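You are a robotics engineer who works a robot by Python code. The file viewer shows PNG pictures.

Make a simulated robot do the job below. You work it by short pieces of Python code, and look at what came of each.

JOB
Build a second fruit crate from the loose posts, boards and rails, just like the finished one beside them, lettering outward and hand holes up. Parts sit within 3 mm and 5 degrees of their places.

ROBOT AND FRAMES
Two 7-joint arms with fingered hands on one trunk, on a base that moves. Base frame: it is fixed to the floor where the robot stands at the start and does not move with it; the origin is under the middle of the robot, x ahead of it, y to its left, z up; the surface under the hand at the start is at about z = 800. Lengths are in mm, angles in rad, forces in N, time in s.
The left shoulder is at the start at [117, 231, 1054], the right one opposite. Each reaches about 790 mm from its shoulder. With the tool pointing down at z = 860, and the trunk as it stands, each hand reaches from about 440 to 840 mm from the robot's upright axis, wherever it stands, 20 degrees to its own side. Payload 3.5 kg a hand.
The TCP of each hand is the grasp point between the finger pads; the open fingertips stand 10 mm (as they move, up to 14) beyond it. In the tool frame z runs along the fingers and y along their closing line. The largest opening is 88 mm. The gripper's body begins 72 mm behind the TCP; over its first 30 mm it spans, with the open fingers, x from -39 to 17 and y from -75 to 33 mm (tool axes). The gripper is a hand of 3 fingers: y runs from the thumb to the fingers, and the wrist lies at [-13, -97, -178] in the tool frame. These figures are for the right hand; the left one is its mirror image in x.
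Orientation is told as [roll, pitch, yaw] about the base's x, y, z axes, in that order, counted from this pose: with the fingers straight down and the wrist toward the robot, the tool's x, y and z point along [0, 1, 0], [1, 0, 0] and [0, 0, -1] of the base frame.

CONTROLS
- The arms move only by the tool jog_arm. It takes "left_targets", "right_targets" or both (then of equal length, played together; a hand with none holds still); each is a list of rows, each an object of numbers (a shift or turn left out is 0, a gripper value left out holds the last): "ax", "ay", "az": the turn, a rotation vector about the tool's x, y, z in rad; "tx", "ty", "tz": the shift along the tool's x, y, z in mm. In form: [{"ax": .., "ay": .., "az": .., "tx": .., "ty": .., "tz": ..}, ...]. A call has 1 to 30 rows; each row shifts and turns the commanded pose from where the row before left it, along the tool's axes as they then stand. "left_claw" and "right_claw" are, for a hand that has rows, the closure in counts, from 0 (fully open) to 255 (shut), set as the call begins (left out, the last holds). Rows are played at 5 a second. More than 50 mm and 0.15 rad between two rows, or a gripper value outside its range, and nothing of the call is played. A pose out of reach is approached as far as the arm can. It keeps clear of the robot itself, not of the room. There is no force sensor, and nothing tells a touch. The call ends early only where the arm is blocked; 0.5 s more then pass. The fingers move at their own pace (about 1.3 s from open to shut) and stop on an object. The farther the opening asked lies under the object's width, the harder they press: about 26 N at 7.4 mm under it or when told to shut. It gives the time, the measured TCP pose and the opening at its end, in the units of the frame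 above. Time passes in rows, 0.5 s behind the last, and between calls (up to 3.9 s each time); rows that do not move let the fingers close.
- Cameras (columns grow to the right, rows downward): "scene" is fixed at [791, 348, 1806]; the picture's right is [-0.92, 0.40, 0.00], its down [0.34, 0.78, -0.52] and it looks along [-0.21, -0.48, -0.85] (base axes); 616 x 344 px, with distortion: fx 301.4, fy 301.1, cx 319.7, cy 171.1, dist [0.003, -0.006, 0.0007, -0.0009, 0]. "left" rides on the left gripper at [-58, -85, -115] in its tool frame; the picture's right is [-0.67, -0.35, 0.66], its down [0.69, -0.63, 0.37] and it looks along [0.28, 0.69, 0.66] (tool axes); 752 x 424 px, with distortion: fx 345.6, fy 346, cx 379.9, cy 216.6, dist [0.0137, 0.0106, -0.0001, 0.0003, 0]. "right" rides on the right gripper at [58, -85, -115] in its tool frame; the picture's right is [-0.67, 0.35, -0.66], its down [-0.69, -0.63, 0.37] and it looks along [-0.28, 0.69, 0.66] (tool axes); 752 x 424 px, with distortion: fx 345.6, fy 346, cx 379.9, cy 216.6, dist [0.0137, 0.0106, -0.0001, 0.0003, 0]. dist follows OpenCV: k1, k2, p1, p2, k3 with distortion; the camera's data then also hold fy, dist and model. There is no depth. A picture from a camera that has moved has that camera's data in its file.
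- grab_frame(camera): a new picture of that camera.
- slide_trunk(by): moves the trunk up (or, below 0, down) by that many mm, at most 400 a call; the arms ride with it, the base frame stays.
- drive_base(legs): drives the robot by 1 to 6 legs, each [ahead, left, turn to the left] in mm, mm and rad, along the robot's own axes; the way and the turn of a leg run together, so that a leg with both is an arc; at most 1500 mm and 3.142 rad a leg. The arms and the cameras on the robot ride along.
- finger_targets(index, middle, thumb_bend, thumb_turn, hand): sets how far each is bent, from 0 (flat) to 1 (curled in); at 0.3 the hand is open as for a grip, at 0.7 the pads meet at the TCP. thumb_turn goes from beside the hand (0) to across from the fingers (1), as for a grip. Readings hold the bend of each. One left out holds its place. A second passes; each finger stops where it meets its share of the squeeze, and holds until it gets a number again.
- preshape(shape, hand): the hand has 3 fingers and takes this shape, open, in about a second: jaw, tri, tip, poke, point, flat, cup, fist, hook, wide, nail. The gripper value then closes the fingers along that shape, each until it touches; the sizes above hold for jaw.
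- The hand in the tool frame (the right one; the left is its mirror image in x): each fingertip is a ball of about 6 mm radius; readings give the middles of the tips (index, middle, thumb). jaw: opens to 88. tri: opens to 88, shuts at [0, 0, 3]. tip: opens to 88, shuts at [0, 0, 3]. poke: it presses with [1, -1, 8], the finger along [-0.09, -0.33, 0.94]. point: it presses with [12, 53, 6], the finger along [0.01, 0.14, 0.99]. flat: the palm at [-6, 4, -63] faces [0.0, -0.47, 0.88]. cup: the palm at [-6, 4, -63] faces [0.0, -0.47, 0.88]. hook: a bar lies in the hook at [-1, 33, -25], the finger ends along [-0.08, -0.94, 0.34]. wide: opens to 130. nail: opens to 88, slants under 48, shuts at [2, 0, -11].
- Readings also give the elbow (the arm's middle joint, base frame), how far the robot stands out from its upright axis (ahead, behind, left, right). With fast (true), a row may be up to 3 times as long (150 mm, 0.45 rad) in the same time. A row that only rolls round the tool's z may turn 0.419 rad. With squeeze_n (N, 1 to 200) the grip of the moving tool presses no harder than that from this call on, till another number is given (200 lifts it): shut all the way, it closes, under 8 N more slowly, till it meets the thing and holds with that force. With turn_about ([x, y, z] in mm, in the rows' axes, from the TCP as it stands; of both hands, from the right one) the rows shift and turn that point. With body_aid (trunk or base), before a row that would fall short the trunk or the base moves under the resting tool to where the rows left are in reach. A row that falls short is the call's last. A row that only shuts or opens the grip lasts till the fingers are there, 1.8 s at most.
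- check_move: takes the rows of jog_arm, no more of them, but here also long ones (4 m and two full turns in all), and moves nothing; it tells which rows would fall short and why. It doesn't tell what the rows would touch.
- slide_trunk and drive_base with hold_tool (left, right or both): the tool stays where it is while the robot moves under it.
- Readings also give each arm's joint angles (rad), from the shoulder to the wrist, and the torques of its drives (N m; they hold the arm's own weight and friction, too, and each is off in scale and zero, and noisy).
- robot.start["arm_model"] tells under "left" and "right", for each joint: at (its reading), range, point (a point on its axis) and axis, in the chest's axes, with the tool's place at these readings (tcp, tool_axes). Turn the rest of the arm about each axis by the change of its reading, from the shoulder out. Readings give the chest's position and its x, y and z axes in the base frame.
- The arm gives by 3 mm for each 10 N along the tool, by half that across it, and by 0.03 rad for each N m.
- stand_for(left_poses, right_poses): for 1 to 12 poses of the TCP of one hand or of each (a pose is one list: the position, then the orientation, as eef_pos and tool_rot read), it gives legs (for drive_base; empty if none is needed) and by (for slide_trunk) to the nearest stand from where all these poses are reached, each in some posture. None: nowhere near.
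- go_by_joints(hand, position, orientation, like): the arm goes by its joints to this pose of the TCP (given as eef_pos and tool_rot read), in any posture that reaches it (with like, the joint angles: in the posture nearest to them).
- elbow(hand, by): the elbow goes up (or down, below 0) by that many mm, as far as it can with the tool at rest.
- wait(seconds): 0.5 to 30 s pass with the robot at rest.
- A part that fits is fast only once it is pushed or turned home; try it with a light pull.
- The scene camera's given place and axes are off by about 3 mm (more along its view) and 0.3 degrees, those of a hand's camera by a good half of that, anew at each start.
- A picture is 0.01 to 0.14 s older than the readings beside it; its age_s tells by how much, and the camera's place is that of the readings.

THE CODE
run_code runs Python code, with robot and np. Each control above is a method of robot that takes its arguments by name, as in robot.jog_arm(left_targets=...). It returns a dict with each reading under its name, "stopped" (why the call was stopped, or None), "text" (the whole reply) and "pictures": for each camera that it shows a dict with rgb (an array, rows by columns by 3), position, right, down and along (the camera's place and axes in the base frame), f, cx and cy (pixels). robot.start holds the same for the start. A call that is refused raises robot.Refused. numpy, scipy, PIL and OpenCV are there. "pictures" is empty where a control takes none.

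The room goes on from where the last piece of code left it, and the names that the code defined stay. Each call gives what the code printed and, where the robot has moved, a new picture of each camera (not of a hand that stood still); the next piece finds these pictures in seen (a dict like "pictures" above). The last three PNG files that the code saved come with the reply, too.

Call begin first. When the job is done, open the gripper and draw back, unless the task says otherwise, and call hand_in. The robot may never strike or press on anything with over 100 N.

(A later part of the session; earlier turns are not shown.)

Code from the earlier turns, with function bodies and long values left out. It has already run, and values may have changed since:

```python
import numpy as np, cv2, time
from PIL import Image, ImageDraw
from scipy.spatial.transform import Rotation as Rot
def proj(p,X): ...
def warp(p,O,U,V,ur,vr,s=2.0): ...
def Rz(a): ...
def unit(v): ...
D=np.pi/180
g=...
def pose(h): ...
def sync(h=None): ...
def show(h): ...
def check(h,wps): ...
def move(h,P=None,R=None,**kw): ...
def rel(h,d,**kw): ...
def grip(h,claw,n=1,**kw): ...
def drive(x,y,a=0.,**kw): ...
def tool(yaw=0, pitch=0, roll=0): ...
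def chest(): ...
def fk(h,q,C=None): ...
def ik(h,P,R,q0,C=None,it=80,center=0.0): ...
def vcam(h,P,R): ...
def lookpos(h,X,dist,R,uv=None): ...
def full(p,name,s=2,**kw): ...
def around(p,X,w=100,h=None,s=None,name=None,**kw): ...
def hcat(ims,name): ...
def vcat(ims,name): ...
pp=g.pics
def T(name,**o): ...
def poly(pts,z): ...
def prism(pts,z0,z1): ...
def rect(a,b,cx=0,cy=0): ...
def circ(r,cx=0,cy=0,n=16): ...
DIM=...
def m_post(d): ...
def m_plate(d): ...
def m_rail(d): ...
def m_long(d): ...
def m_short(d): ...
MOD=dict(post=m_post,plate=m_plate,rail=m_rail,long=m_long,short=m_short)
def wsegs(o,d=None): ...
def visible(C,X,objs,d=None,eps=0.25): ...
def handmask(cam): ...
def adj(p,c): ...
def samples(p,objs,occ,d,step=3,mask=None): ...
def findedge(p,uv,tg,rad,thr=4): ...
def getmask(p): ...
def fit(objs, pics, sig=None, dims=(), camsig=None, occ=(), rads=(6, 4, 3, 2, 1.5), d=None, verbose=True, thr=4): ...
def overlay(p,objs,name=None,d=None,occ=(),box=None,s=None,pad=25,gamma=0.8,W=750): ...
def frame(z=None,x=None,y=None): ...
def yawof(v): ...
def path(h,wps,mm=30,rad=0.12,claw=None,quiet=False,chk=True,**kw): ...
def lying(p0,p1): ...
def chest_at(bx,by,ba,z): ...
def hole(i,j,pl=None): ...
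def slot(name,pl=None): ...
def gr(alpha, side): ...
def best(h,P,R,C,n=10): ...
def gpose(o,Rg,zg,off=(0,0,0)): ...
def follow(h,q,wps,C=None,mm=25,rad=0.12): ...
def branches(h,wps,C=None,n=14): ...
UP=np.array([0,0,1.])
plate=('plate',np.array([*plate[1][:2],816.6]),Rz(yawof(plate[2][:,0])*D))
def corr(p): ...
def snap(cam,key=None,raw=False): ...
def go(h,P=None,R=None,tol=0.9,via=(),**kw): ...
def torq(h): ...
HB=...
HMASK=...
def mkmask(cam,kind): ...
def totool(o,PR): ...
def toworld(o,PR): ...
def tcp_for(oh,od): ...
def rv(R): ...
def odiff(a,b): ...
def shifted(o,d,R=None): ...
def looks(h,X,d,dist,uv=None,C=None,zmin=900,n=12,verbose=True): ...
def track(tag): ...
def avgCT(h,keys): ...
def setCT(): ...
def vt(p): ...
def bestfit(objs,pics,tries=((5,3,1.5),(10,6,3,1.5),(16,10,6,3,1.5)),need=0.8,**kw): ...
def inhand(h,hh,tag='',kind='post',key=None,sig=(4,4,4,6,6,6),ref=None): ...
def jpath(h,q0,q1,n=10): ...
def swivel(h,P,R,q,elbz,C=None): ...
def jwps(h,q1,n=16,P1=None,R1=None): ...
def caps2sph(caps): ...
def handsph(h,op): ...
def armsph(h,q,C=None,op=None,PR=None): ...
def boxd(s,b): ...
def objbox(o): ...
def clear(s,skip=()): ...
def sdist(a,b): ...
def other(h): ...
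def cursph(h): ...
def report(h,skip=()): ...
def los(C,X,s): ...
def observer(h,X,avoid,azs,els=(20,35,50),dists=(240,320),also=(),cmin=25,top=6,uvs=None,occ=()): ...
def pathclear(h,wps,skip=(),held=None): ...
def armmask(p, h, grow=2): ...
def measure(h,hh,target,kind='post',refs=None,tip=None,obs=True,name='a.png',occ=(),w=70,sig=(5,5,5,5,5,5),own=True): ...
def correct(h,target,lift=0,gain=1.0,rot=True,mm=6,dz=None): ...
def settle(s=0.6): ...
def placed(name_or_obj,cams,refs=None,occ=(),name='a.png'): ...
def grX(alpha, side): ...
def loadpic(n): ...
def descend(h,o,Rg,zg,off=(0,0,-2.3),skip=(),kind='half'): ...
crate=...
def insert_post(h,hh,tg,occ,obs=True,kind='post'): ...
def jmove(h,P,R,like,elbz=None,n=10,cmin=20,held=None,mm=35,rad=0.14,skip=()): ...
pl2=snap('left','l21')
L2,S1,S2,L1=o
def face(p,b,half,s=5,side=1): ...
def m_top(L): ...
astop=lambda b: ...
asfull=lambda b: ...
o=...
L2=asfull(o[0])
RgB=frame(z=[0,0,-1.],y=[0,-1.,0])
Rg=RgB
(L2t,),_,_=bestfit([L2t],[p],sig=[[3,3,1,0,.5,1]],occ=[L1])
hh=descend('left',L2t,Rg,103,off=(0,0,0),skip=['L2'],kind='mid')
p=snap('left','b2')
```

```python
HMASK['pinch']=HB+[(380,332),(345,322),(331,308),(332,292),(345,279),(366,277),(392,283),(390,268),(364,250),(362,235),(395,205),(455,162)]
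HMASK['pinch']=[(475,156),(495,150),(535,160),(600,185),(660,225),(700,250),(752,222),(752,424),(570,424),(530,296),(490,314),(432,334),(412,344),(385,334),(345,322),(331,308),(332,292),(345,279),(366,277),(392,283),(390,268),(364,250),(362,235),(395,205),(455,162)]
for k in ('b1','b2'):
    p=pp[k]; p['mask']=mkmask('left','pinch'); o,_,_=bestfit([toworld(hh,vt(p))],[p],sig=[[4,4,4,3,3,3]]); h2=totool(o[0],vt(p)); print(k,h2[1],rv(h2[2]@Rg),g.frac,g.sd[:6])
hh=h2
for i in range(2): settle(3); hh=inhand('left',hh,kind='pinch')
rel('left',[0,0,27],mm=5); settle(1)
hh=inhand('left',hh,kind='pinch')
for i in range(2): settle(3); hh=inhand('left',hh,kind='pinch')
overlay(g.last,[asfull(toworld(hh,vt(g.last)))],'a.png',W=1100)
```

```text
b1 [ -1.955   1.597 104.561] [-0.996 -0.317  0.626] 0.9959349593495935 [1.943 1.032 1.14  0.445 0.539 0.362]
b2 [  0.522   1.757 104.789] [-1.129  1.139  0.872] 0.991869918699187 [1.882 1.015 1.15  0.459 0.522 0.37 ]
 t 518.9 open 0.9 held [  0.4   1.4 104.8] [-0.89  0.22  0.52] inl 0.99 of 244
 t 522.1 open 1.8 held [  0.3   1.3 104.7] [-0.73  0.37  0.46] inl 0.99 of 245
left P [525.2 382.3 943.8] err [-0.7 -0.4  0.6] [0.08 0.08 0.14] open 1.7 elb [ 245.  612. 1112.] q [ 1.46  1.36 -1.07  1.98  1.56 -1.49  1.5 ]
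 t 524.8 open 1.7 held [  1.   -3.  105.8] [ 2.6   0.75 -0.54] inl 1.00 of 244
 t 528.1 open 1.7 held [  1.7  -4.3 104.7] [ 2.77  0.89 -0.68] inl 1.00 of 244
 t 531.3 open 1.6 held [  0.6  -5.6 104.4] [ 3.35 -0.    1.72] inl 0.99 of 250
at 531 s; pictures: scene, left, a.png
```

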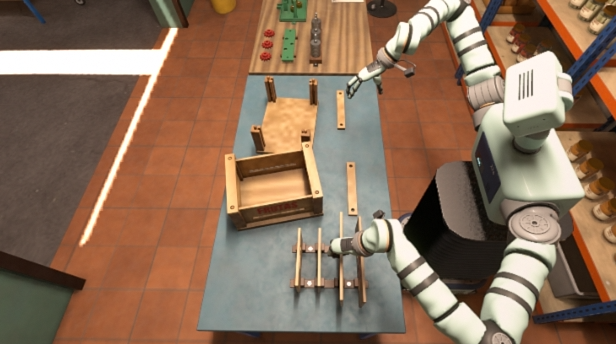

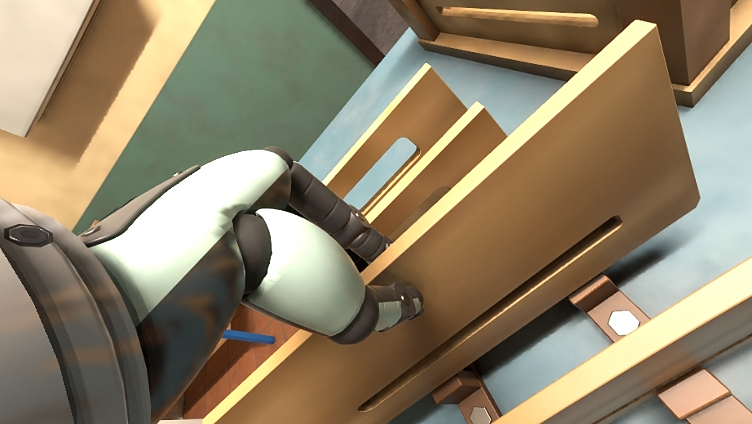

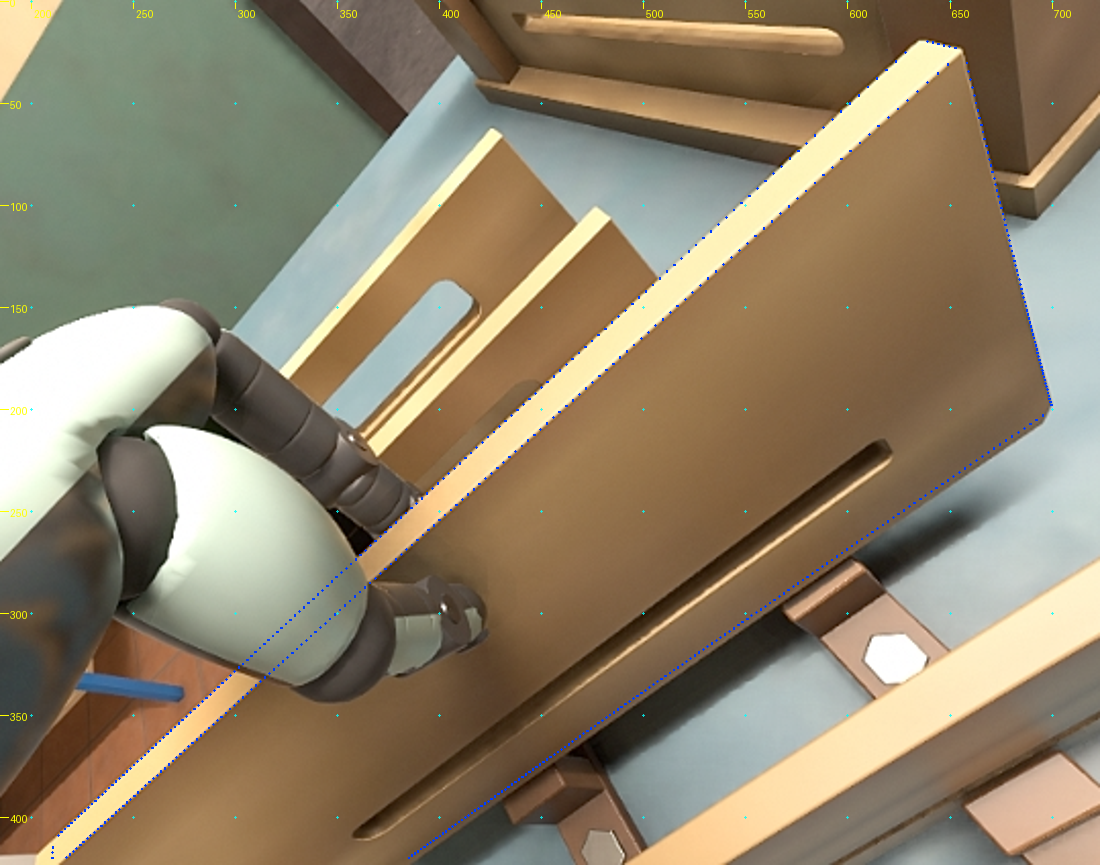

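```python
g.objs.pop('L2')
rel('left',[0,0,130],mm=15); hh=inhand('left',hh,kind='pinch')
drive(-30,-380,0); hh=inhand('left',hh,kind='pinch'); show('left'); show('right'); report('left'); report('right')
B=toworld(hh,pose('left')); print(B[1])
av=cursph('left'); V=np.array([B[1]+B[2]@[x,0,z] for x in np.linspace(-124,124,12) for z in (0,40,80,119)]); av2=np.vstack([av,np.c_[V,np.full(len(V),12.)]])
ob=observer('right',B[1]+B[2]@[-100,0,20],av,azs=(75,60,45),els=(0,12,25),dists=(240,300),uvs=[(220,200),(200,100),(120,230)],cmin=35)
```

```text
left P [ 524.7  381.7 1074.6] err [-1.2 -1.   1.4] [0.08 0.08 0.14] open 1.4 elb [ 244.  603. 1168.] q [ 1.74  1.36 -1.01  1.83  1.92 -1.76  1.46]
 t 535.5 open 1.4 held [  0.7  -7.1 103.6] [ 3.67 -0.35  1.06] inl 0.98 of 247
base [ -23.652 -374.721    0.003]
 t 539.1 open 1.4 held [  0.9  -7.3 103.4] [ 3.64 -0.13  0.8 ] inl 0.98 of 245
left P [ 542.3 -124.9 1072.4] err [0. 0. 0.] [0. 0. 0.] open 1.4 elb [ 258.   86. 1168.] q [ 1.74  1.36 -1.01  1.83  1.92 -1.76  1.46]
right P [ 468.6 -592.1 1108.2] err [0. 0. 0.] [0. 0. 0.] open 81.3 elb [ 185. -838. 1258.] q [ 2.53  1.54 -1.83  2.05  2.09 -1.38  1.24]
left clear 138 (NL), other arm 330
right clear 172 (shaft1), other arm 330
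[ 534.442 -123.41   969.096]
45 12 240 turn 37 clear 59 [ 505. -369.  968.] [ 1.76  1.01 -1.53  2.21  0.54 -1.11  2.34]
45 25 240 turn 25 clear 73 [ 507. -370. 1000.] [ 2.04  1.01 -1.62  2.12  1.03 -1.03  2.05]
45 12 240 turn 47 clear 96 [ 521. -371. 1013.] [ 1.91  1.01 -1.58  2.21  0.52 -1.18  1.97]
60 25 240 turn 35 clear 61 [ 549. -372. 1005.] [ 1.96  1.03 -1.57  1.88  1.19 -0.6   1.32]
45 12 240 turn 48 clear 71 [ 476. -350.  934.] [ 1.58  0.98 -1.44  2.22  0.55 -1.06  2.7 ]
45 25 240 turn 37 clear 76 [ 473. -358.  967.] [ 1.95  1.01 -1.6   2.18  1.03 -1.    2.52]
at 539 s; pictures: scene, right, left
```

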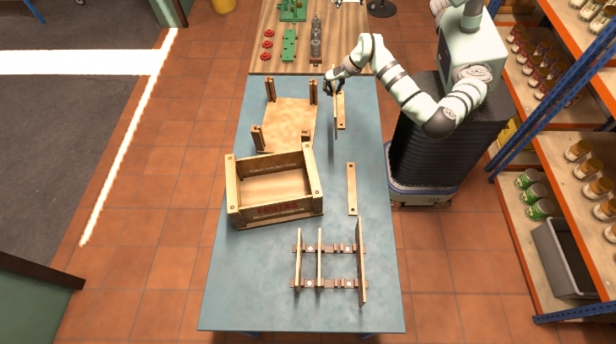

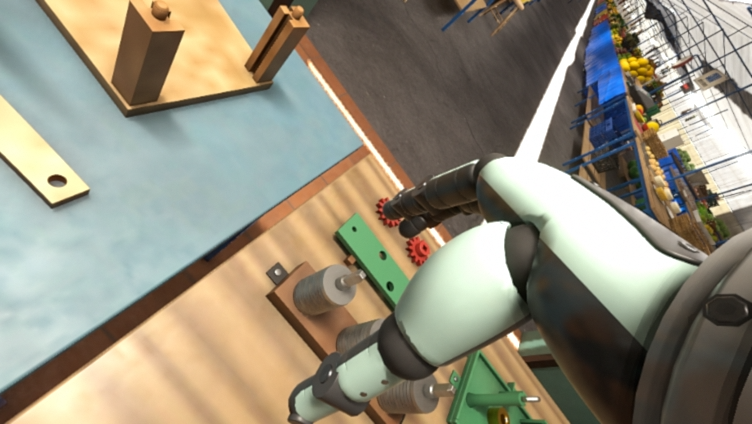

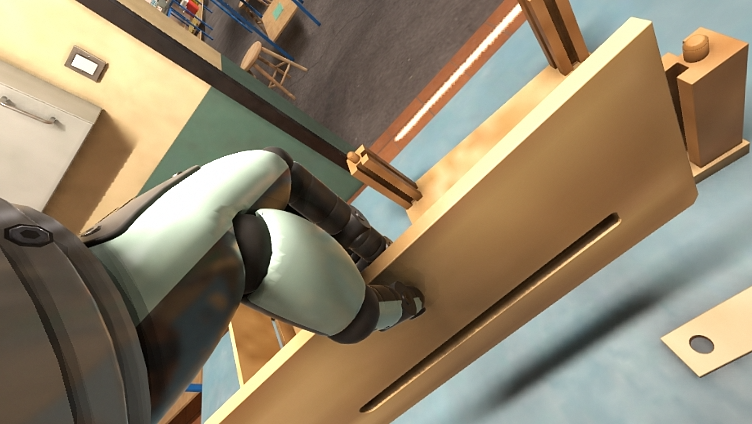

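```python
o=ob[2]; sync('right'); wps=[(o['P']+[0,-60,60],o['R']),(o['P'],o['R'])]
c=pathclear('right',wps)
if c and c>25:
    path('right',wps,mm=30); settle(1)
    pr=snap('right','b3'); pl=snap('left','b4'); full(pr,'a.png')
    B=toworld(hh,vt(pl)); around(pr,B[1]+B[2]@[-118,0,8],w=35,s=12,name='b.png',grid=10,gamma=0.6)
```

```text
path clear 96 (NR), other arm 181
right P [ 524.4 -370.9 1013. ] err [ 3.3 -0.1 -0.3] [0.18 0.22 0.11] open 81.3 elb [ 330. -745. 1179.] q [ 1.96  1.01 -1.62  2.22  0.53 -1.18  2.  ]
at 545 s; pictures: scene, right, a.png, b.png
```

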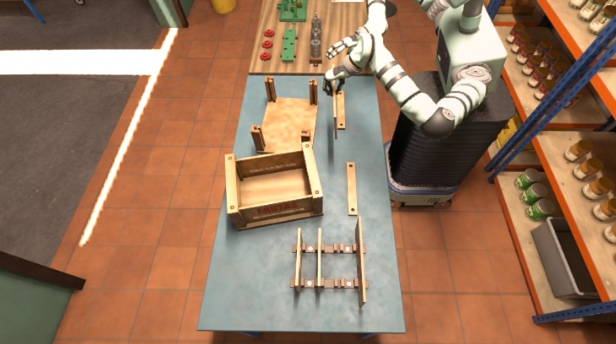

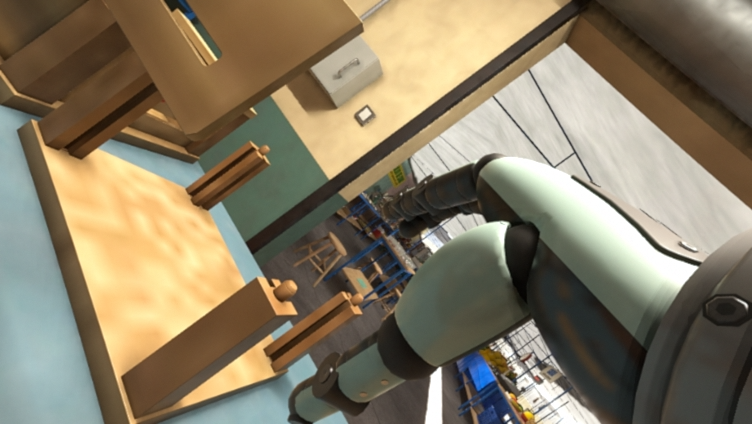

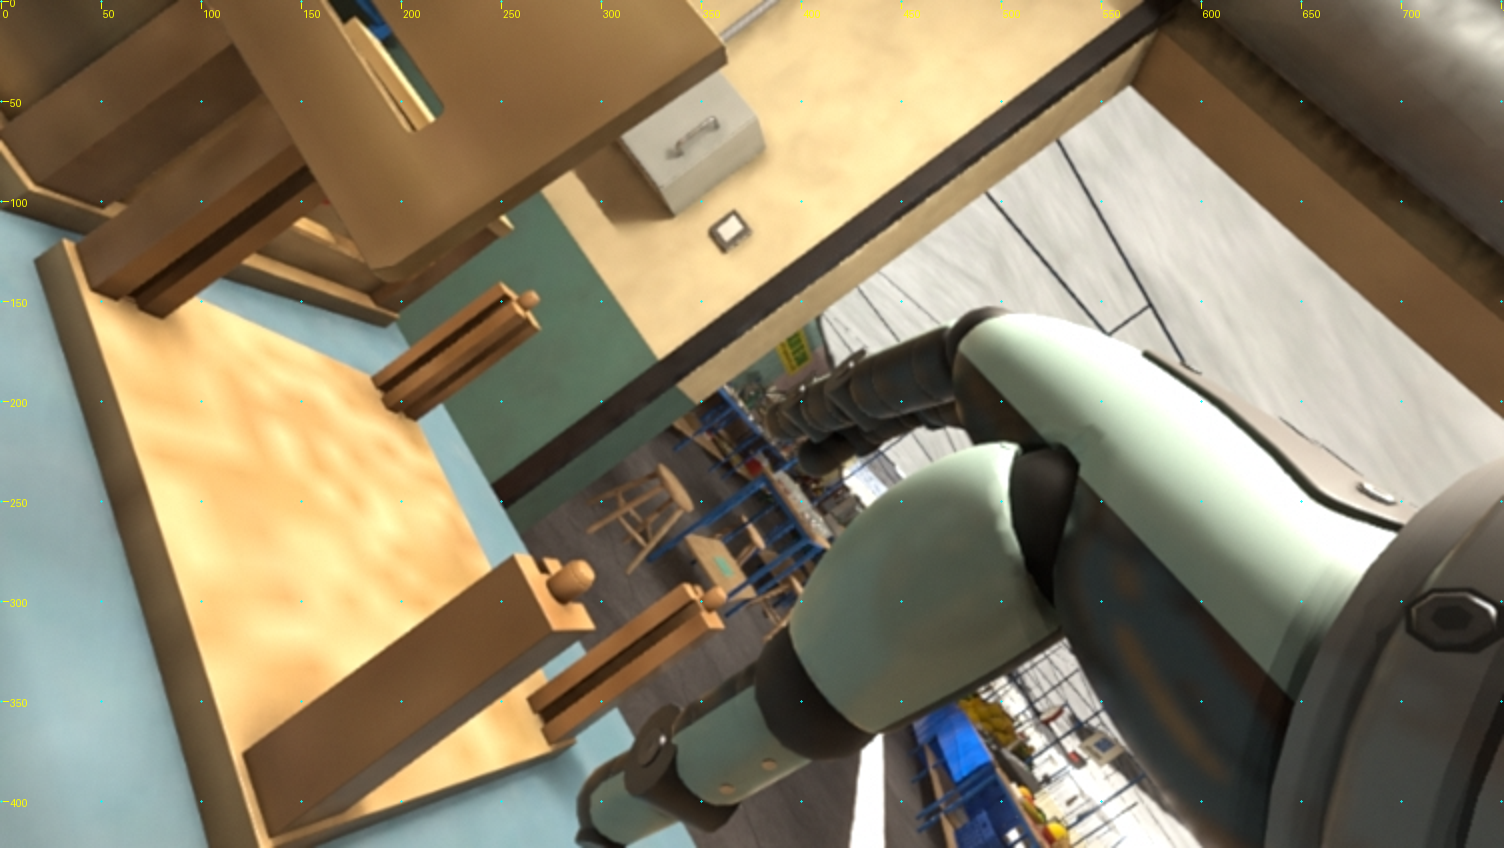

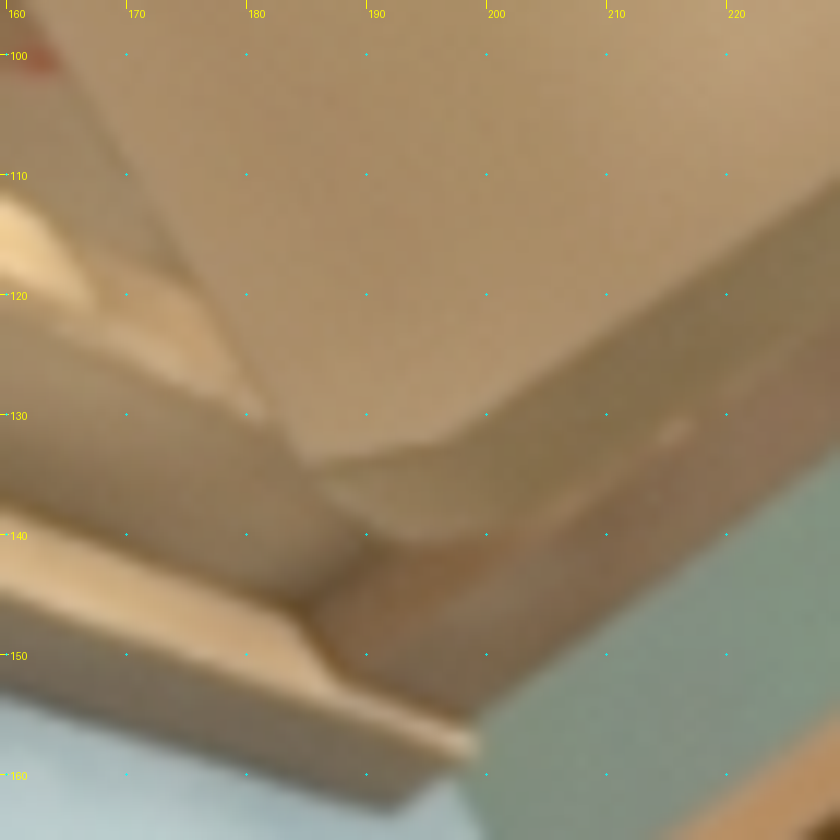

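```python
DIM.update(cx=2.5,cz=6.,ct=0.5,sx=78.,sz0=28.,sz1=41.,hx_=28.,hz0=74.,hz1=99.5)
def m_board(L,sx,z0,z1):
    def f(d):
        a=d[L]/2;t=d['Bt']/2;H=d['Bh']; cx,cz,ct=d['cx'],d['cz'],d['ct']; V=lambda *x:np.array(x,float)
        s=poly(rect(a,t),H)+[(V(x,y,cz),V(x,y,H)) for x,y in rect(a,t)]
        s+=poly(rect(a-cx,t-ct),0)+[(V(x,y,cz),V(*b,0)) for (x,y),b in zip(rect(a,t),rect(a-cx,t-ct))]
        if d.get('slots',0):
          for y in (-t,t):
            s+=[(V(-d[sx],y,d[z1]),V(d[sx],y,d[z1]))]
        return s,[([-a,-t,cz],[a,t,H]),([-a+cx,-t+ct,0],[a-cx,t-ct,H])]
    return f
MOD['long']=m_board('Ll','sx','sz0','sz1'); MOD['short']=m_board('Sl','hx_','hz0','hz1')
pl['mask']=mkmask('left','pinch'); B=asfull(toworld(hh,vt(pl)))
posts=[g.objs[k] for k in ('FR','FL','NR','NL')]
o,dd,ps=fit([B,plate]+posts,[pl,pr],sig=[[4,4,4,2,2,2],[0]*6]+[[.5,.5,.5,.3,.3,1]]*4,dims=['Bt','Bh','cx','cz','ct'],camsig=[1,1,1,.15,.15,.15],rads=(6,4,2.5,1.5),occ=[crate])
overlay(ps[1],o,'a.png',d=dd,box=(90,0,380,170),s=4.5,gamma=0.7); overlay(ps[0],o,'b.png',d=dd,box=(500,0,752,260),s=4,gamma=0.7)
```

```text
fit inl ['956/1017', '1274/1463'] {'Bt': 7.46, 'Bh': 116.85, 'cx': 3.0, 'cz': 6.44, 'ct': 0.14}
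   long [ 533.31 -123.28  973.19] d [-1.06  1.2   2.57 -0.14  0.13  0.01] sd [0.4  0.3  0.32 0.08 0.09 0.07]
   plate [ 720.85 -203.08  816.6 ] d [0. 0. 0. 0. 0. 0.] sd [0. 0. 0. 0. 0. 0.]
   post [ 802.01 -342.82  816.68] d [-0.05  0.46 -0.09 -0.16 -0.05  0.07] sd [0.31 0.16 0.3  0.11 0.22 0.32]
   post [824.69 -78.91 817.17] d [-0.04 -0.07 -0.3  -0.01 -0.06 -0.03] sd [0.36 0.27 0.31 0.15 0.21 0.45]
   post [ 617.2  -327.24  817.18] d [-0.31 -0.13  0.34  0.02 -0.15  0.2 ] sd [0.19 0.14 0.23 0.08 0.1  0.24]
   post [639.74 -62.6  817.58] d [ 0.79 -0.29  0.44 -0.04  0.01  0.55] sd [0.32 0.37 0.32 0.24 0.21 0.53]
   cams [[0.63, 0.35, -1.56, -0.03, -0.04, 0.0], [0.29, 0.13, -0.57, -0.03, 0.09, 0.06]]
at 545 s; pictures: a.png, b.png
```

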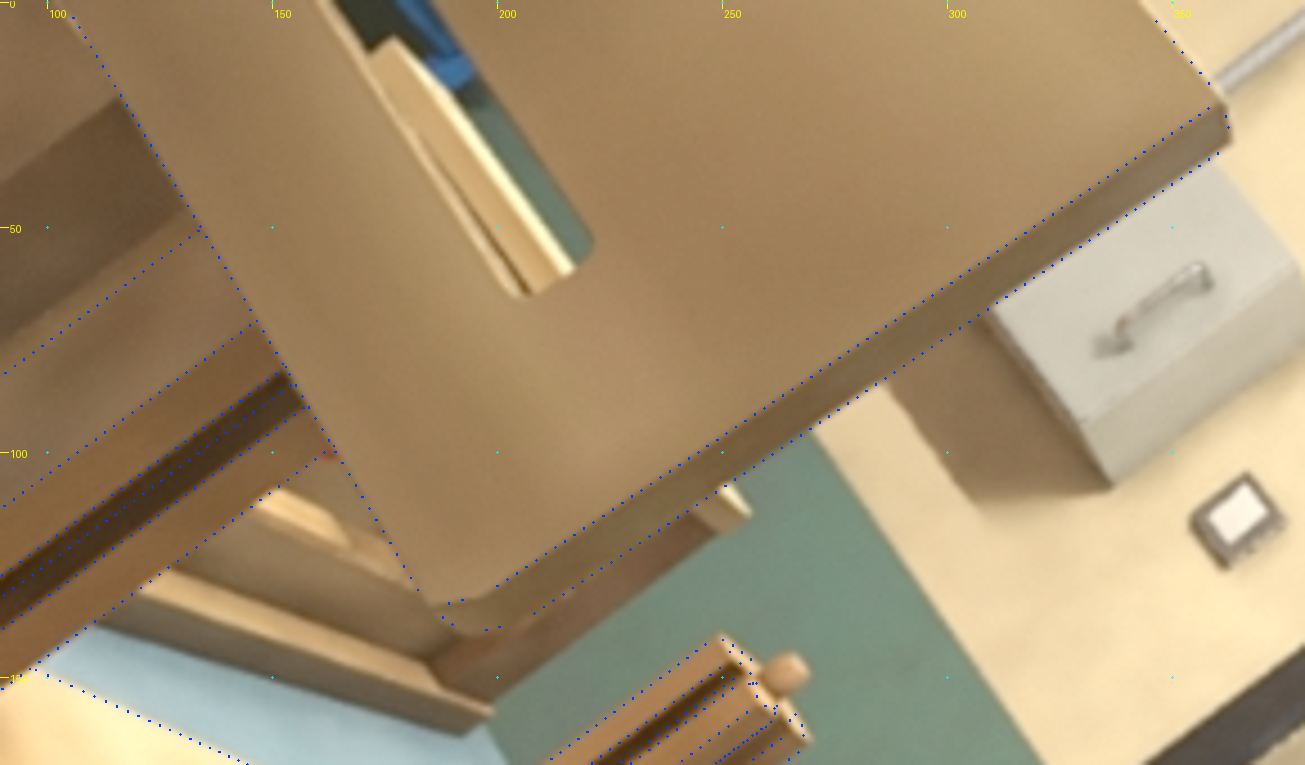

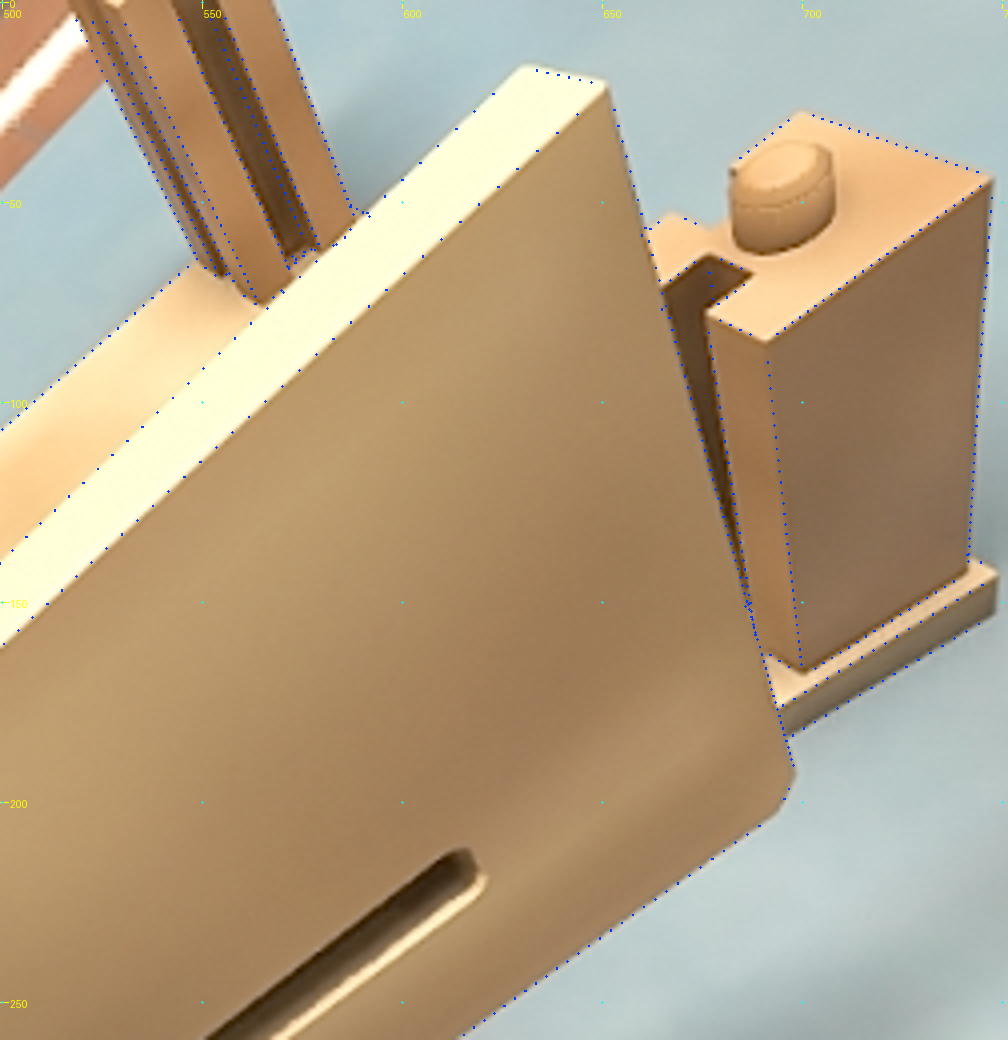

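```python
DIM.update(Bt=7.5,Bh=116.9,cx=3.,cz=6.4,ct=0.1,Ll=247.2,Sl=167.3)
for k,ob_ in zip(('FR','FL','NR','NL'),o[2:]): g.objs[k]=ob_
hh=totool(o[0],vt(ps[0]))
def bslot(kind,a,b,flip=False):
    A,Bp=[g.objs[k][1]+g.objs[k][2][:,2]*DIM['pl'] for k in (a,b)]
    x=unit((Bp-A)*[1,1,0]); c=(A+Bp)/2
    return (kind,np.array([c[0],c[1],plate[1][2]+0.4]),frame(z=UP,x=x))
tg=bslot('long','FR','FL'); print(tg[1],yawof(tg[2][:,0]))
go('right',[480,-560,1120],tool(10),mm=35)
drive(78,-390,0)
hh=inhand('left',hh,kind='pinch')
PL=DIM['pl']
Pd,Rd=tcp_for(hh,shifted(tg,[0,0,PL+32])); sync('left')
wps=[(np.array([g.cmd['left'][0][0],-190,1090]),None),(Pd+[0,0,12],Rd),(Pd,Rd)]
print(check('left',wps+[(Pd-[0,0,PL+32],Rd)])[:150])
c=pathclear('left',wps,held=hh)
if c and c>8:
    go('left',Pd,Rd,via=wps[:2],mm=15,rad=0.05); hh=inhand('left',hh,kind='pinch')
    q=ik('left',Pd-[0,0,PL+32],Rd,g.st['left_joint angles'])[0]; av=np.vstack([armsph('left',q),cursph('left')])
    g.objs['tmp']=shifted(tg,[0,0,PL+20]); g.objs['tmp2']=tg
    top=lambda k:g.objs[k][1]+[0,0,PL]
    ob=observer('right',top('FR')*0.7+top('FL')*0.3,av,azs=(80,70,60,50,40),els=(15,25,35,45),dists=(260,320,380),uvs=[(220,150),(200,100),(150,200)],cmin=35,also=[top('FR'),top('FL')],top=12)
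    g.objs.pop('tmp'); g.objs.pop('tmp2')
```

```text
[ 813.212 -210.868  817.   ] 85.11609525984596
right P [ 480.7 -559.5 1119.9] err [ 0.7  0.5 -0.1] [0.1  0.08 0.12] open 81.3 elb [ 208. -815. 1266.] q [ 2.5   1.42 -1.76  1.98  2.11 -1.41  1.31]
base [  71.708 -391.001    0.002]
 t 551.3 open 1.4 held [ 1.6 -9.1 99.5] [ 3.88 -0.22  0.76] inl 0.99 of 379
every row is in reach
left fingertips at the last pose, as now bent (base frame): [[659.0, -533.0, 913.0], [666.0, -523.0, 914.0], [648.0, -522.0, 914
path clear 18 (FL), other arm 244
left P [ 815.  -214.1 1068.2] err [-0.4 -1.2  0.1] [0.09 0.04 0.04] open 1.4 elb [ 458.  -73. 1145.] q [ 1.82  0.78 -0.98  0.96  1.61 -1.53  0.94]
 t 557.4 open 1.4 held [ 1.2 -9.7 99. ] [ 4.03 -0.62  0.82] inl 0.97 of 380
40 25 260 turn 24 clear 42 [ 751. -419.  954.] [ 1.86  0.87 -1.59  1.56  1.04 -0.73  1.66]
40 15 260 turn 42 clear 51 [ 766. -421.  970.] [ 1.74  0.88 -1.51  1.63  0.46 -0.75  1.64]
40 15 260 turn 34 clear 42 [ 749. -418.  925.] [ 1.65  0.88 -1.47  1.63  0.57 -0.7   1.97]
50 25 260 turn 28 clear 41 [ 782. -426.  957.] [ 1.82  0.84 -1.56  1.33  1.42 -0.49  0.96]
50 15 260 turn 36 clear 40 [ 779. -427.  930.] [ 1.66  0.87 -1.49  1.41  0.8  -0.32  1.41]
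50 15 260 turn 49 clear 52 [ 795. -425.  975.] [ 1.69  0.86 -1.44  1.43  0.53 -0.37  1.19]
40 25 260 turn 39 clear 57 [ 764. -410.  974.] [ 1.7   0.88 -1.44  1.61  0.57 -0.75  2.08]
50 25 260 turn 41 clear 60 [ 793. -414.  981.] [ 1.69  0.85 -1.42  1.39  0.76 -0.34  1.51]
50 25 260 turn 35 clear 42 [ 747. -418.  924.] [ 1.77  0.86 -1.58  1.41  1.55 -0.49  1.34]
40 25 260 turn 36 clear 42 [ 774. -415.  996.] [ 1.91  0.83 -1.57  1.51  0.93 -0.74  1.26]
40 25 260 turn 39 clear 41 [ 719. -403.  922.] [ 1.8   0.88 -1.6   1.63  1.1  -0.69  2.1 ]
50 25 260 turn 47 clear 48 [ 769. -416.  944.] [ 1.65  0.88 -1.44  1.49  0.81 -0.49  2.04]
at 557 s; pictures: scene, right, left
```

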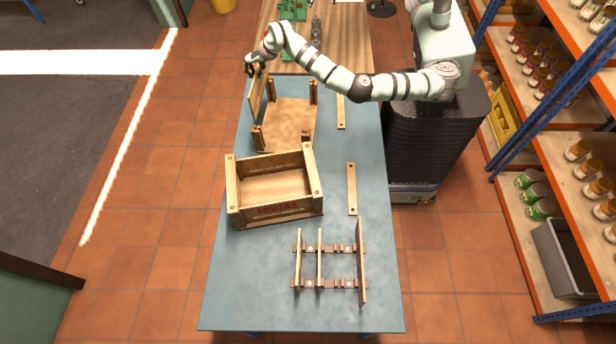

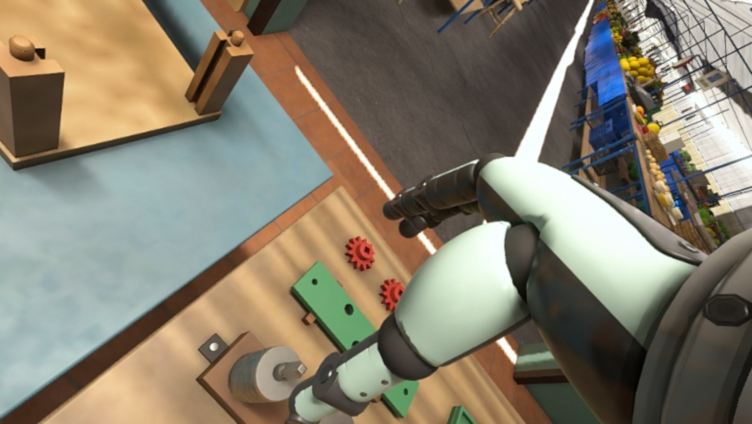

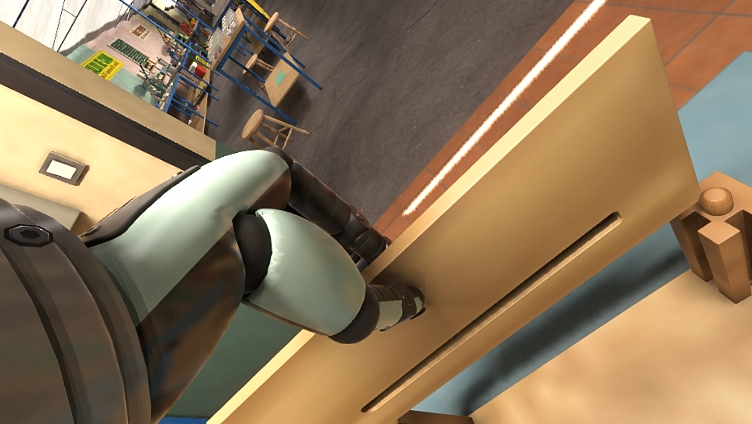

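```python
hm=handmask('right')
def sees(h,o,pts,m=15):
    p=vcam(h,o['P'],o['R']); uv=proj(p,np.array(pts)); M=cv2.dilate(handmask(h).astype(np.uint8),np.ones((21,21),np.uint8))
    return np.isfinite(uv).all() and all(m<u<752-m and m<v<424-m and not M[int(v),int(u)] for u,v in uv)
cand=[x for x in ob if x['az']>=60 and sees('right',x,[top('FR'),top('FL'),top('FR')-40*UP,top('FL')-40*UP,top('FR')+50*UP])]
for x in cand[:10]: print(x['az'],x['el'],x['dist'],round(x['ang']),round(x['c']),x['P'].round(0),x['q'].round(2))
```

```text
at 557 s; pictures: none, as the robot has not moved
```

```python
print(sorted(set((x['az'],x['el'],x['dist']) for x in ob)))
g.objs['tmp']=shifted(tg,[0,0,PL+20]); g.objs['tmp2']=tg
ob=observer('right',top('FR'),av,azs=(70,60,50,40,30),els=(15,25,35,45),dists=(200,250,310),uvs=[(240,170),(200,230),(160,290),(290,130)],cmin=35,also=[top('FL')],top=0)
g.objs.pop('tmp'); g.objs.pop('tmp2')
cand=[x for x in ob if sees('right',x,[top('FR'),top('FL'),top('FR')-40*UP,top('FL')-40*UP,top('FR')+30*UP])]
cand.sort(key=lambda x:-x['az']+x['dist']/10)
for x in cand[:14]: print(x['az'],x['el'],x['dist'],round(x['ang']),round(x['c']),x['P'].round(0),x['q'].round(2),vcam('right',x['P'],x['R'])['position'].round(0))
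```

```text
[(40, 15, 260), (40, 15, 320), (40, 15, 380), (40, 25, 260), (50, 15, 260), (50, 15, 320), (50, 15, 380), (50, 25, 260)]
50 15 250 59 65 [ 786. -468.  979.] [ 1.78  0.99 -1.65  1.4   0.88  0.1   0.64] [ 647. -528. 1001.]
50 15 250 47 37 [ 779. -473.  944.] [ 1.78  0.97 -1.78  1.36  1.1   0.21  0.91] [ 647. -528. 1001.]
50 15 250 80 67 [ 779. -451. 1010.] [ 1.76  1.01 -1.53  1.5   0.6  -0.01  0.43] [ 647. -528. 1001.]
50 15 250 84 63 [ 769. -438. 1022.] [ 1.67  1.   -1.43  1.46  0.46  0.2   0.48] [ 647. -528. 1001.]
50 15 250 88 44 [ 760. -430. 1036.] [ 1.54  0.97 -1.24  1.41  0.24  0.37  0.59] [ 647. -528. 1001.]
50 15 250 105 57 [ 771. -440. 1023.] [ 1.8   0.99 -1.52  1.66  0.44 -0.36  0.18] [ 647. -528. 1001.]
50 15 250 105 56 [ 760. -427. 1029.] [ 1.76  1.01 -1.48  1.63  0.36 -0.12  0.21] [ 647. -528. 1001.]
50 15 250 107 65 [ 745. -414. 1032.] [ 1.77  1.01 -1.51  1.58  0.36  0.15  0.15] [ 647. -528. 1001.]
50 15 250 110 59 [ 730. -404. 1038.] [ 1.75  1.01 -1.51  1.52  0.31  0.4   0.15] [ 647. -528. 1001.]
50 15 310 59 61 [ 749. -512.  994.] [ 1.78  1.19 -1.66  1.61  0.95  0.1   0.56] [ 610. -572. 1016.]
50 15 310 65 39 [ 747. -503. 1013.] [ 1.51  1.18 -1.3   1.59  0.56  0.17  0.84] [ 610. -572. 1016.]
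50 15 310 80 63 [ 742. -495. 1025.] [ 1.76  1.21 -1.52  1.7   0.66 -0.02  0.38] [ 610. -572. 1016.]
50 15 310 84 61 [ 732. -482. 1038.] [ 1.67  1.2  -1.43  1.66  0.53  0.2   0.43] [ 610. -572. 1016.]
50 15 310 88 55 [ 723. -475. 1051.] [ 1.51  1.17 -1.23  1.62  0.32  0.36  0.55] [ 610. -572. 1016.]
at 557 s; pictures: none, as the robot has not moved
```

```python
g.objs['tmp']=shifted(tg,[0,0,PL+20]); g.objs['tmp2']=tg
ob=observer('right',top('FR'),cursph('left'),azs=(75,68,60),els=(15,25,35),dists=(200,250,310),uvs=[(240,170),(200,230),(160,290),(290,130)],cmin=35,also=[top('FL')],top=0)
g.objs.pop('tmp'); g.objs.pop('tmp2')
cand=[x for x in ob if sees('right',x,[top('FR'),top('FL'),top('FR')-40*UP,top('FL')-40*UP,top('FR')+30*UP]) and sdist(armsph('right',x['q']),av)>40]
cand.sort(key=lambda x:-x['az']+x['dist']/10+x['ang']/5)
for x in cand[:14]: print(x['az'],x['el'],x['dist'],round(x['ang']),round(x['c']),x['P'].round(0),x['q'].round(2),vcam('right',x['P'],x['R'])['position'].round(0))
```

```text
75 35 250 63 36 [ 785. -474.  946.] [ 1.58  0.77 -1.2   0.89  2.46 -0.99  0.92] [ 749. -541. 1079.]
75 35 310 51 50 [ 824. -520. 1007.] [ 1.59  0.76 -1.01  0.7   2.53 -1.    0.26] [ 736. -588. 1114.]
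68 35 250 47 42 [ 777. -473.  948.] [ 1.61  0.72 -1.18  0.79  2.51 -1.11  0.5 ] [ 725. -533. 1079.]
68 35 250 49 39 [ 799. -473.  958.] [ 1.58  0.78 -1.17  0.92  2.37 -0.84  0.52] [ 725. -533. 1079.]
75 35 250 86 52 [ 750. -464.  946.] [ 1.62  0.91 -1.35  1.18  2.41 -0.91  1.59] [ 749. -541. 1079.]
75 35 250 88 40 [ 730. -452.  955.] [ 1.56  0.86 -1.23  1.1   2.59 -1.11  1.49] [ 749. -541. 1079.]
75 35 310 63 66 [ 772. -521.  980.] [ 1.6   0.92 -1.22  0.99  2.54 -1.05  0.93] [ 736. -588. 1114.]
75 35 310 65 60 [ 747. -516.  978.] [ 1.6   0.87 -1.17  0.87  2.69 -1.33  0.93] [ 736. -588. 1114.]
75 35 310 67 43 [ 728. -510.  982.] [ 1.57  0.76 -0.99  0.71  2.74 -1.64  0.94] [ 736. -588. 1114.]
68 35 250 68 42 [ 743. -462.  944.] [ 1.58  0.87 -1.27  1.11  2.48 -0.96  1.08] [ 725. -533. 1079.]
75 25 250 106 55 [ 836. -440. 1022.] [ 1.67  0.55 -0.81  0.64  2.31 -1.19 -1.62] [ 743. -562. 1042.]
75 25 250 107 45 [ 822. -430. 1034.] [ 1.68  0.5  -0.66  0.52  2.43 -1.36 -1.66] [ 743. -562. 1042.]
68 35 310 44 67 [ 805. -510. 1017.] [ 1.63  0.79 -1.01  0.77  2.51 -1.07 -0.04] [ 707. -578. 1114.]
60 35 250 36 61 [ 789. -472.  964.] [ 1.65  0.78 -1.2   0.93  2.32 -0.93  0.23] [ 700. -520. 1079.]
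at 557 s; pictures: none, as the robot has not moved
```

```python
o=[x for x in cand if x['az']==68 and x['dist']==250 and round(x['ang'])==49][0]; sync('right')
wps=[(o['P']+[-60,-10,110],o['R']),(o['P'],o['R'])]
g.objs['tmp']=toworld(hh,pose('left')); c=pathclear('right',wps); g.objs.pop('tmp')
lib15=r'''
def mboard(h,hh,a,b,name='a.png',occ=(),w=45,quick=False):
    kind=hh[0]; half=DIM['Ll' if kind=='long' else 'Sl']/2
    p=snap(h); p['mask']=mkmask(h,'pinch'); q=snap(other(h)); q['mask']=handmask(other(h))|armmask(q,h); g.raw=(p,q)
    refs=[g.objs[a],g.objs[b],plate]; oc=list(occ)+[v for k,v in g.objs.items() if k not in (a,b,'plate') and k[0] in 'FNB']
    o0=toworld(hh,vt(p))
    o,_,_=bestfit([o0],[p],sig=[[3,3,3,2,2,2]],occ=oc+refs,tries=((6,3,1.5),(14,8,4,1.5)),need=0.85); f0=g.frac
    o,_,ps=bestfit([o[0]]+refs,[p,q],sig=[[2,2,2,1,1,1]]+[[0]*6]*3,camsig=[1.2,1.2,1.2,.15,.15,.15],occ=oc,tries=((4,2.5,1.5),(7,4,2.5,1.5)),need=0.75)
    cur=o[0]; g.cur=cur; g.ps=ps; g.tcpv=vt(ps[0]); h2=totool(cur,vt(ps[0]))
    tg=bslot(kind,a,b); g.tg=tg; s=np.sign(cur[2][:,0]@tg[2][:,0])
    E=[]; ims=[]
    for k,sg in ((a,-1),(b,1)):
        c=cur[1]+cur[2]@[s*sg*(half-4),0,0]; t=tg[1]+tg[2]@[sg*(half-4),0,DIM['pl']]; E.append((c-t)@tg[2])
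    g.E=np.array(E); Rr=cur[2]@(np.eye(3) if s>0 else Rz(np.pi)); g.rot=rv(tg[2].T@Rr)
    print('t',g.st['t'],a,'(along,across,up)',g.E[0].round(2),b,g.E[1].round(2),'rot',g.rot.round(2),'inl %.2f'%f0,[(int(x),y) for x,y in g.inl],'open',g.st[h+'_opening'])
    if name:
        for pc in ps:
          for k in (a,b):
            u,v=proj(pc,g.objs[k][1]+[0,0,DIM['pl']]+g.objs[k][2][:,2]*4)
            if np.isfinite(u) and 0<u<752 and 0<v<424:
                ww=w if np.linalg.norm(g.objs[k][1]+[0,0,120]-pc['position'])<330 else w//2
                ims.append(overlay(pc,o,occ=oc,box=(int(u-ww),int(v-ww),int(u+ww),int(v+ww)),s=240/ww,gamma=0.65))
        if ims: hcat(ims,name)
    return h2
def bmove(h,ea,eb,roll=None,gain=1.0,mm=4,dead=0.0):
    # move so that the lower corners get the errors ea, eb (along, across, up); None keeps a value
    tg=g.tg; half=DIM['Ll' if tg[0]=='long' else 'Sl']/2-4; dE=np.zeros((2,3))
    for i,e in enumerate((ea,eb)):
        for j in range(3):
            if e[j] is not None:
                dE[i,j]=e[j]-g.E[i,j]
                if j<2: dE[i,j]*=gain
    d=dE.mean(0); w=np.array([0 if roll is None else (roll-g.rot[0])*D,-(dE[1,2]-dE[0,2])/(2*half),(dE[1,1]-dE[0,1])/(2*half)])
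    dR=Rot.from_rotvec(tg[2]@w).as_matrix(); r=g.tcpv[0]-g.cur[1]
    sync(h); P,R=g.cmd[h]; move(h,P+tg[2]@d+dR@r-r,dR@R,mm=mm,rad=0.03,quiet=True,chk=False); settle(0.5)
'''
open('lib15.py','w').write(lib15); exec(lib15)
if c and c>25:
    path('right',wps,mm=30); report('right'); settle(1)
    t0=time.time(); hh=mboard('left',hh,'FR','FL',occ=[crate]); print(time.time()-t0)
```

```text
path clear 17 (shafts), other arm 213
at 557 s; pictures: none, as the robot has not moved
```

```python
path('right',wps[:1],mm=30); report('right')
q=ik('right',o['P'],o['R'],g.st['right_joint angles'])[0]; print(q.round(2),fk('right',q)[2][3],clear(armsph('right',q)))
path('right',[(o['P']+[-25,-4,45],o['R'])],mm=20); report('right')
q=ik('right',o['P'],o['R'],g.st['right_joint angles'])[0]; print(q.round(2),fk('right',q)[2][3],clear(armsph('right',q)))
```

```text
right P [ 739.2 -483.1 1067.6] err [ 0.3  0.2 -0.5] [-0.21  0.09  0.26] open 81.3 elb [ 418. -789. 1168.] q [ 1.86  1.09 -1.44  1.34  2.45 -0.76  0.77]
right clear 152 (shafts), other arm 214
[ 1.63  0.8  -1.32  0.92  2.52 -0.78  0.44] [ 459.449 -730.819 1086.383] (np.float64(51.75928336385019), 'shafts')
right P [ 773.3 -477.  1002.3] err [-0.6  0.3 -0.8] [-0.06  0.23  0.03] open 81.3 elb [ 439. -763. 1121.] q [ 1.71  0.94 -1.37  1.16  2.45 -0.74  0.62]
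right clear 94 (shafts), other arm 238
[ 1.62  0.79 -1.3   0.92  2.5  -0.79  0.45] [ 459.247 -730.669 1084.366] (np.float64(50.150633545282986), 'shafts')
at 563 s; pictures: scene, right
```

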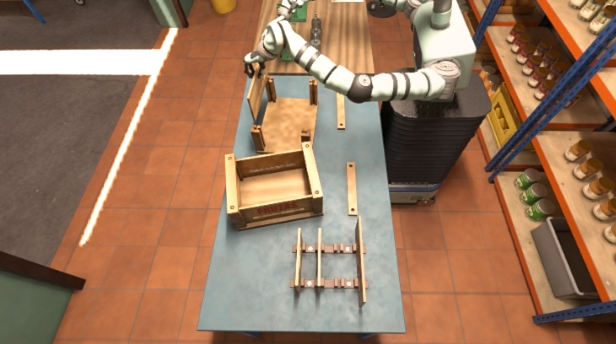

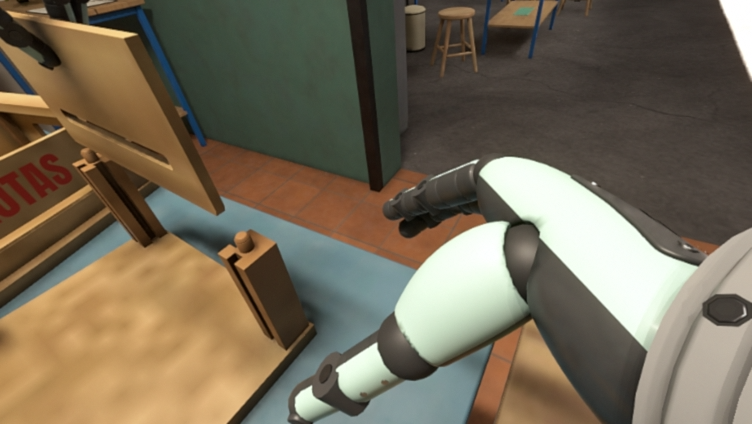

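```python
path('right',[(o['P']+[-5,0,20],o['R'])],mm=20); report('right'); settle(1)
t0=time.time(); hh=mboard('left',hh,'FR','FL',occ=[crate]); print(time.time()-t0)
```

```text
right P [ 795.2 -473.9  978.3] err [ 1.3 -0.6  0.2] [ 0.04 -0.04  0.03] open 81.3 elb [ 451. -746. 1095.] q [ 1.66  0.85 -1.29  1.    2.44 -0.8   0.55]
right clear 65 (shafts), other arm 241
t 566.8 FR (along,across,up) [ 1.13  0.79 30.63] FL [ 1.12  0.51 28.65] rot [ 0.14  0.47 -0.07] inl 0.96 [(623, 650), (796, 907)] open 1.4
4.664312124252319
at 567 s; pictures: scene, right, a.png
```

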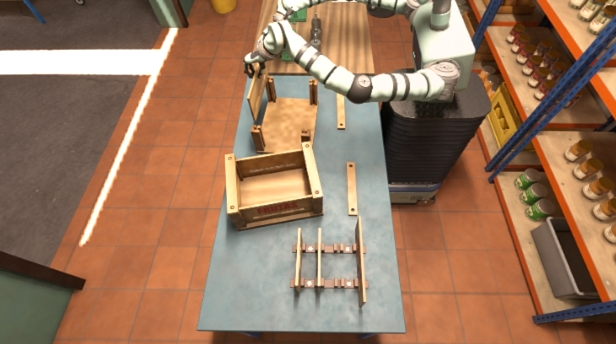

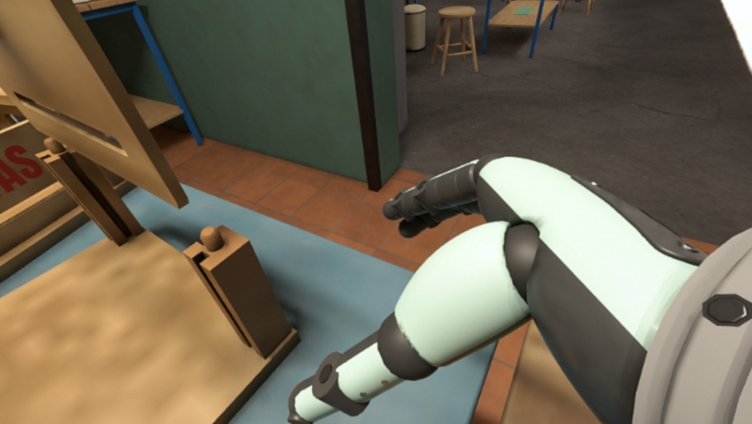

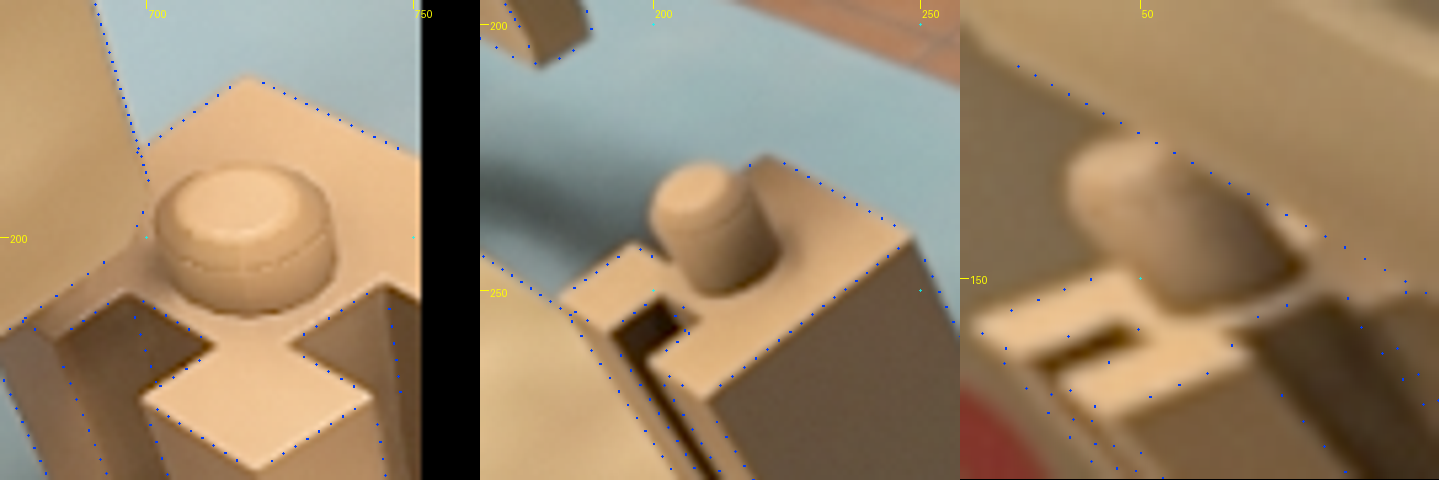

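```python
bmove('left',(0.3,0,3),(0.3,0,10),roll=0)
hh=mboard('left',hh,'FR','FL',occ=[crate])
```

```text
t 571.0 FR (along,across,up) [0.18 3.72 3.43] FL [ 0.07 -0.69  9.24] rot [ 0.32 -1.39 -1.05] inl 0.97 [(635, 655), (796, 900)] open 1.4
at 571 s; pictures: scene, left, a.png
```

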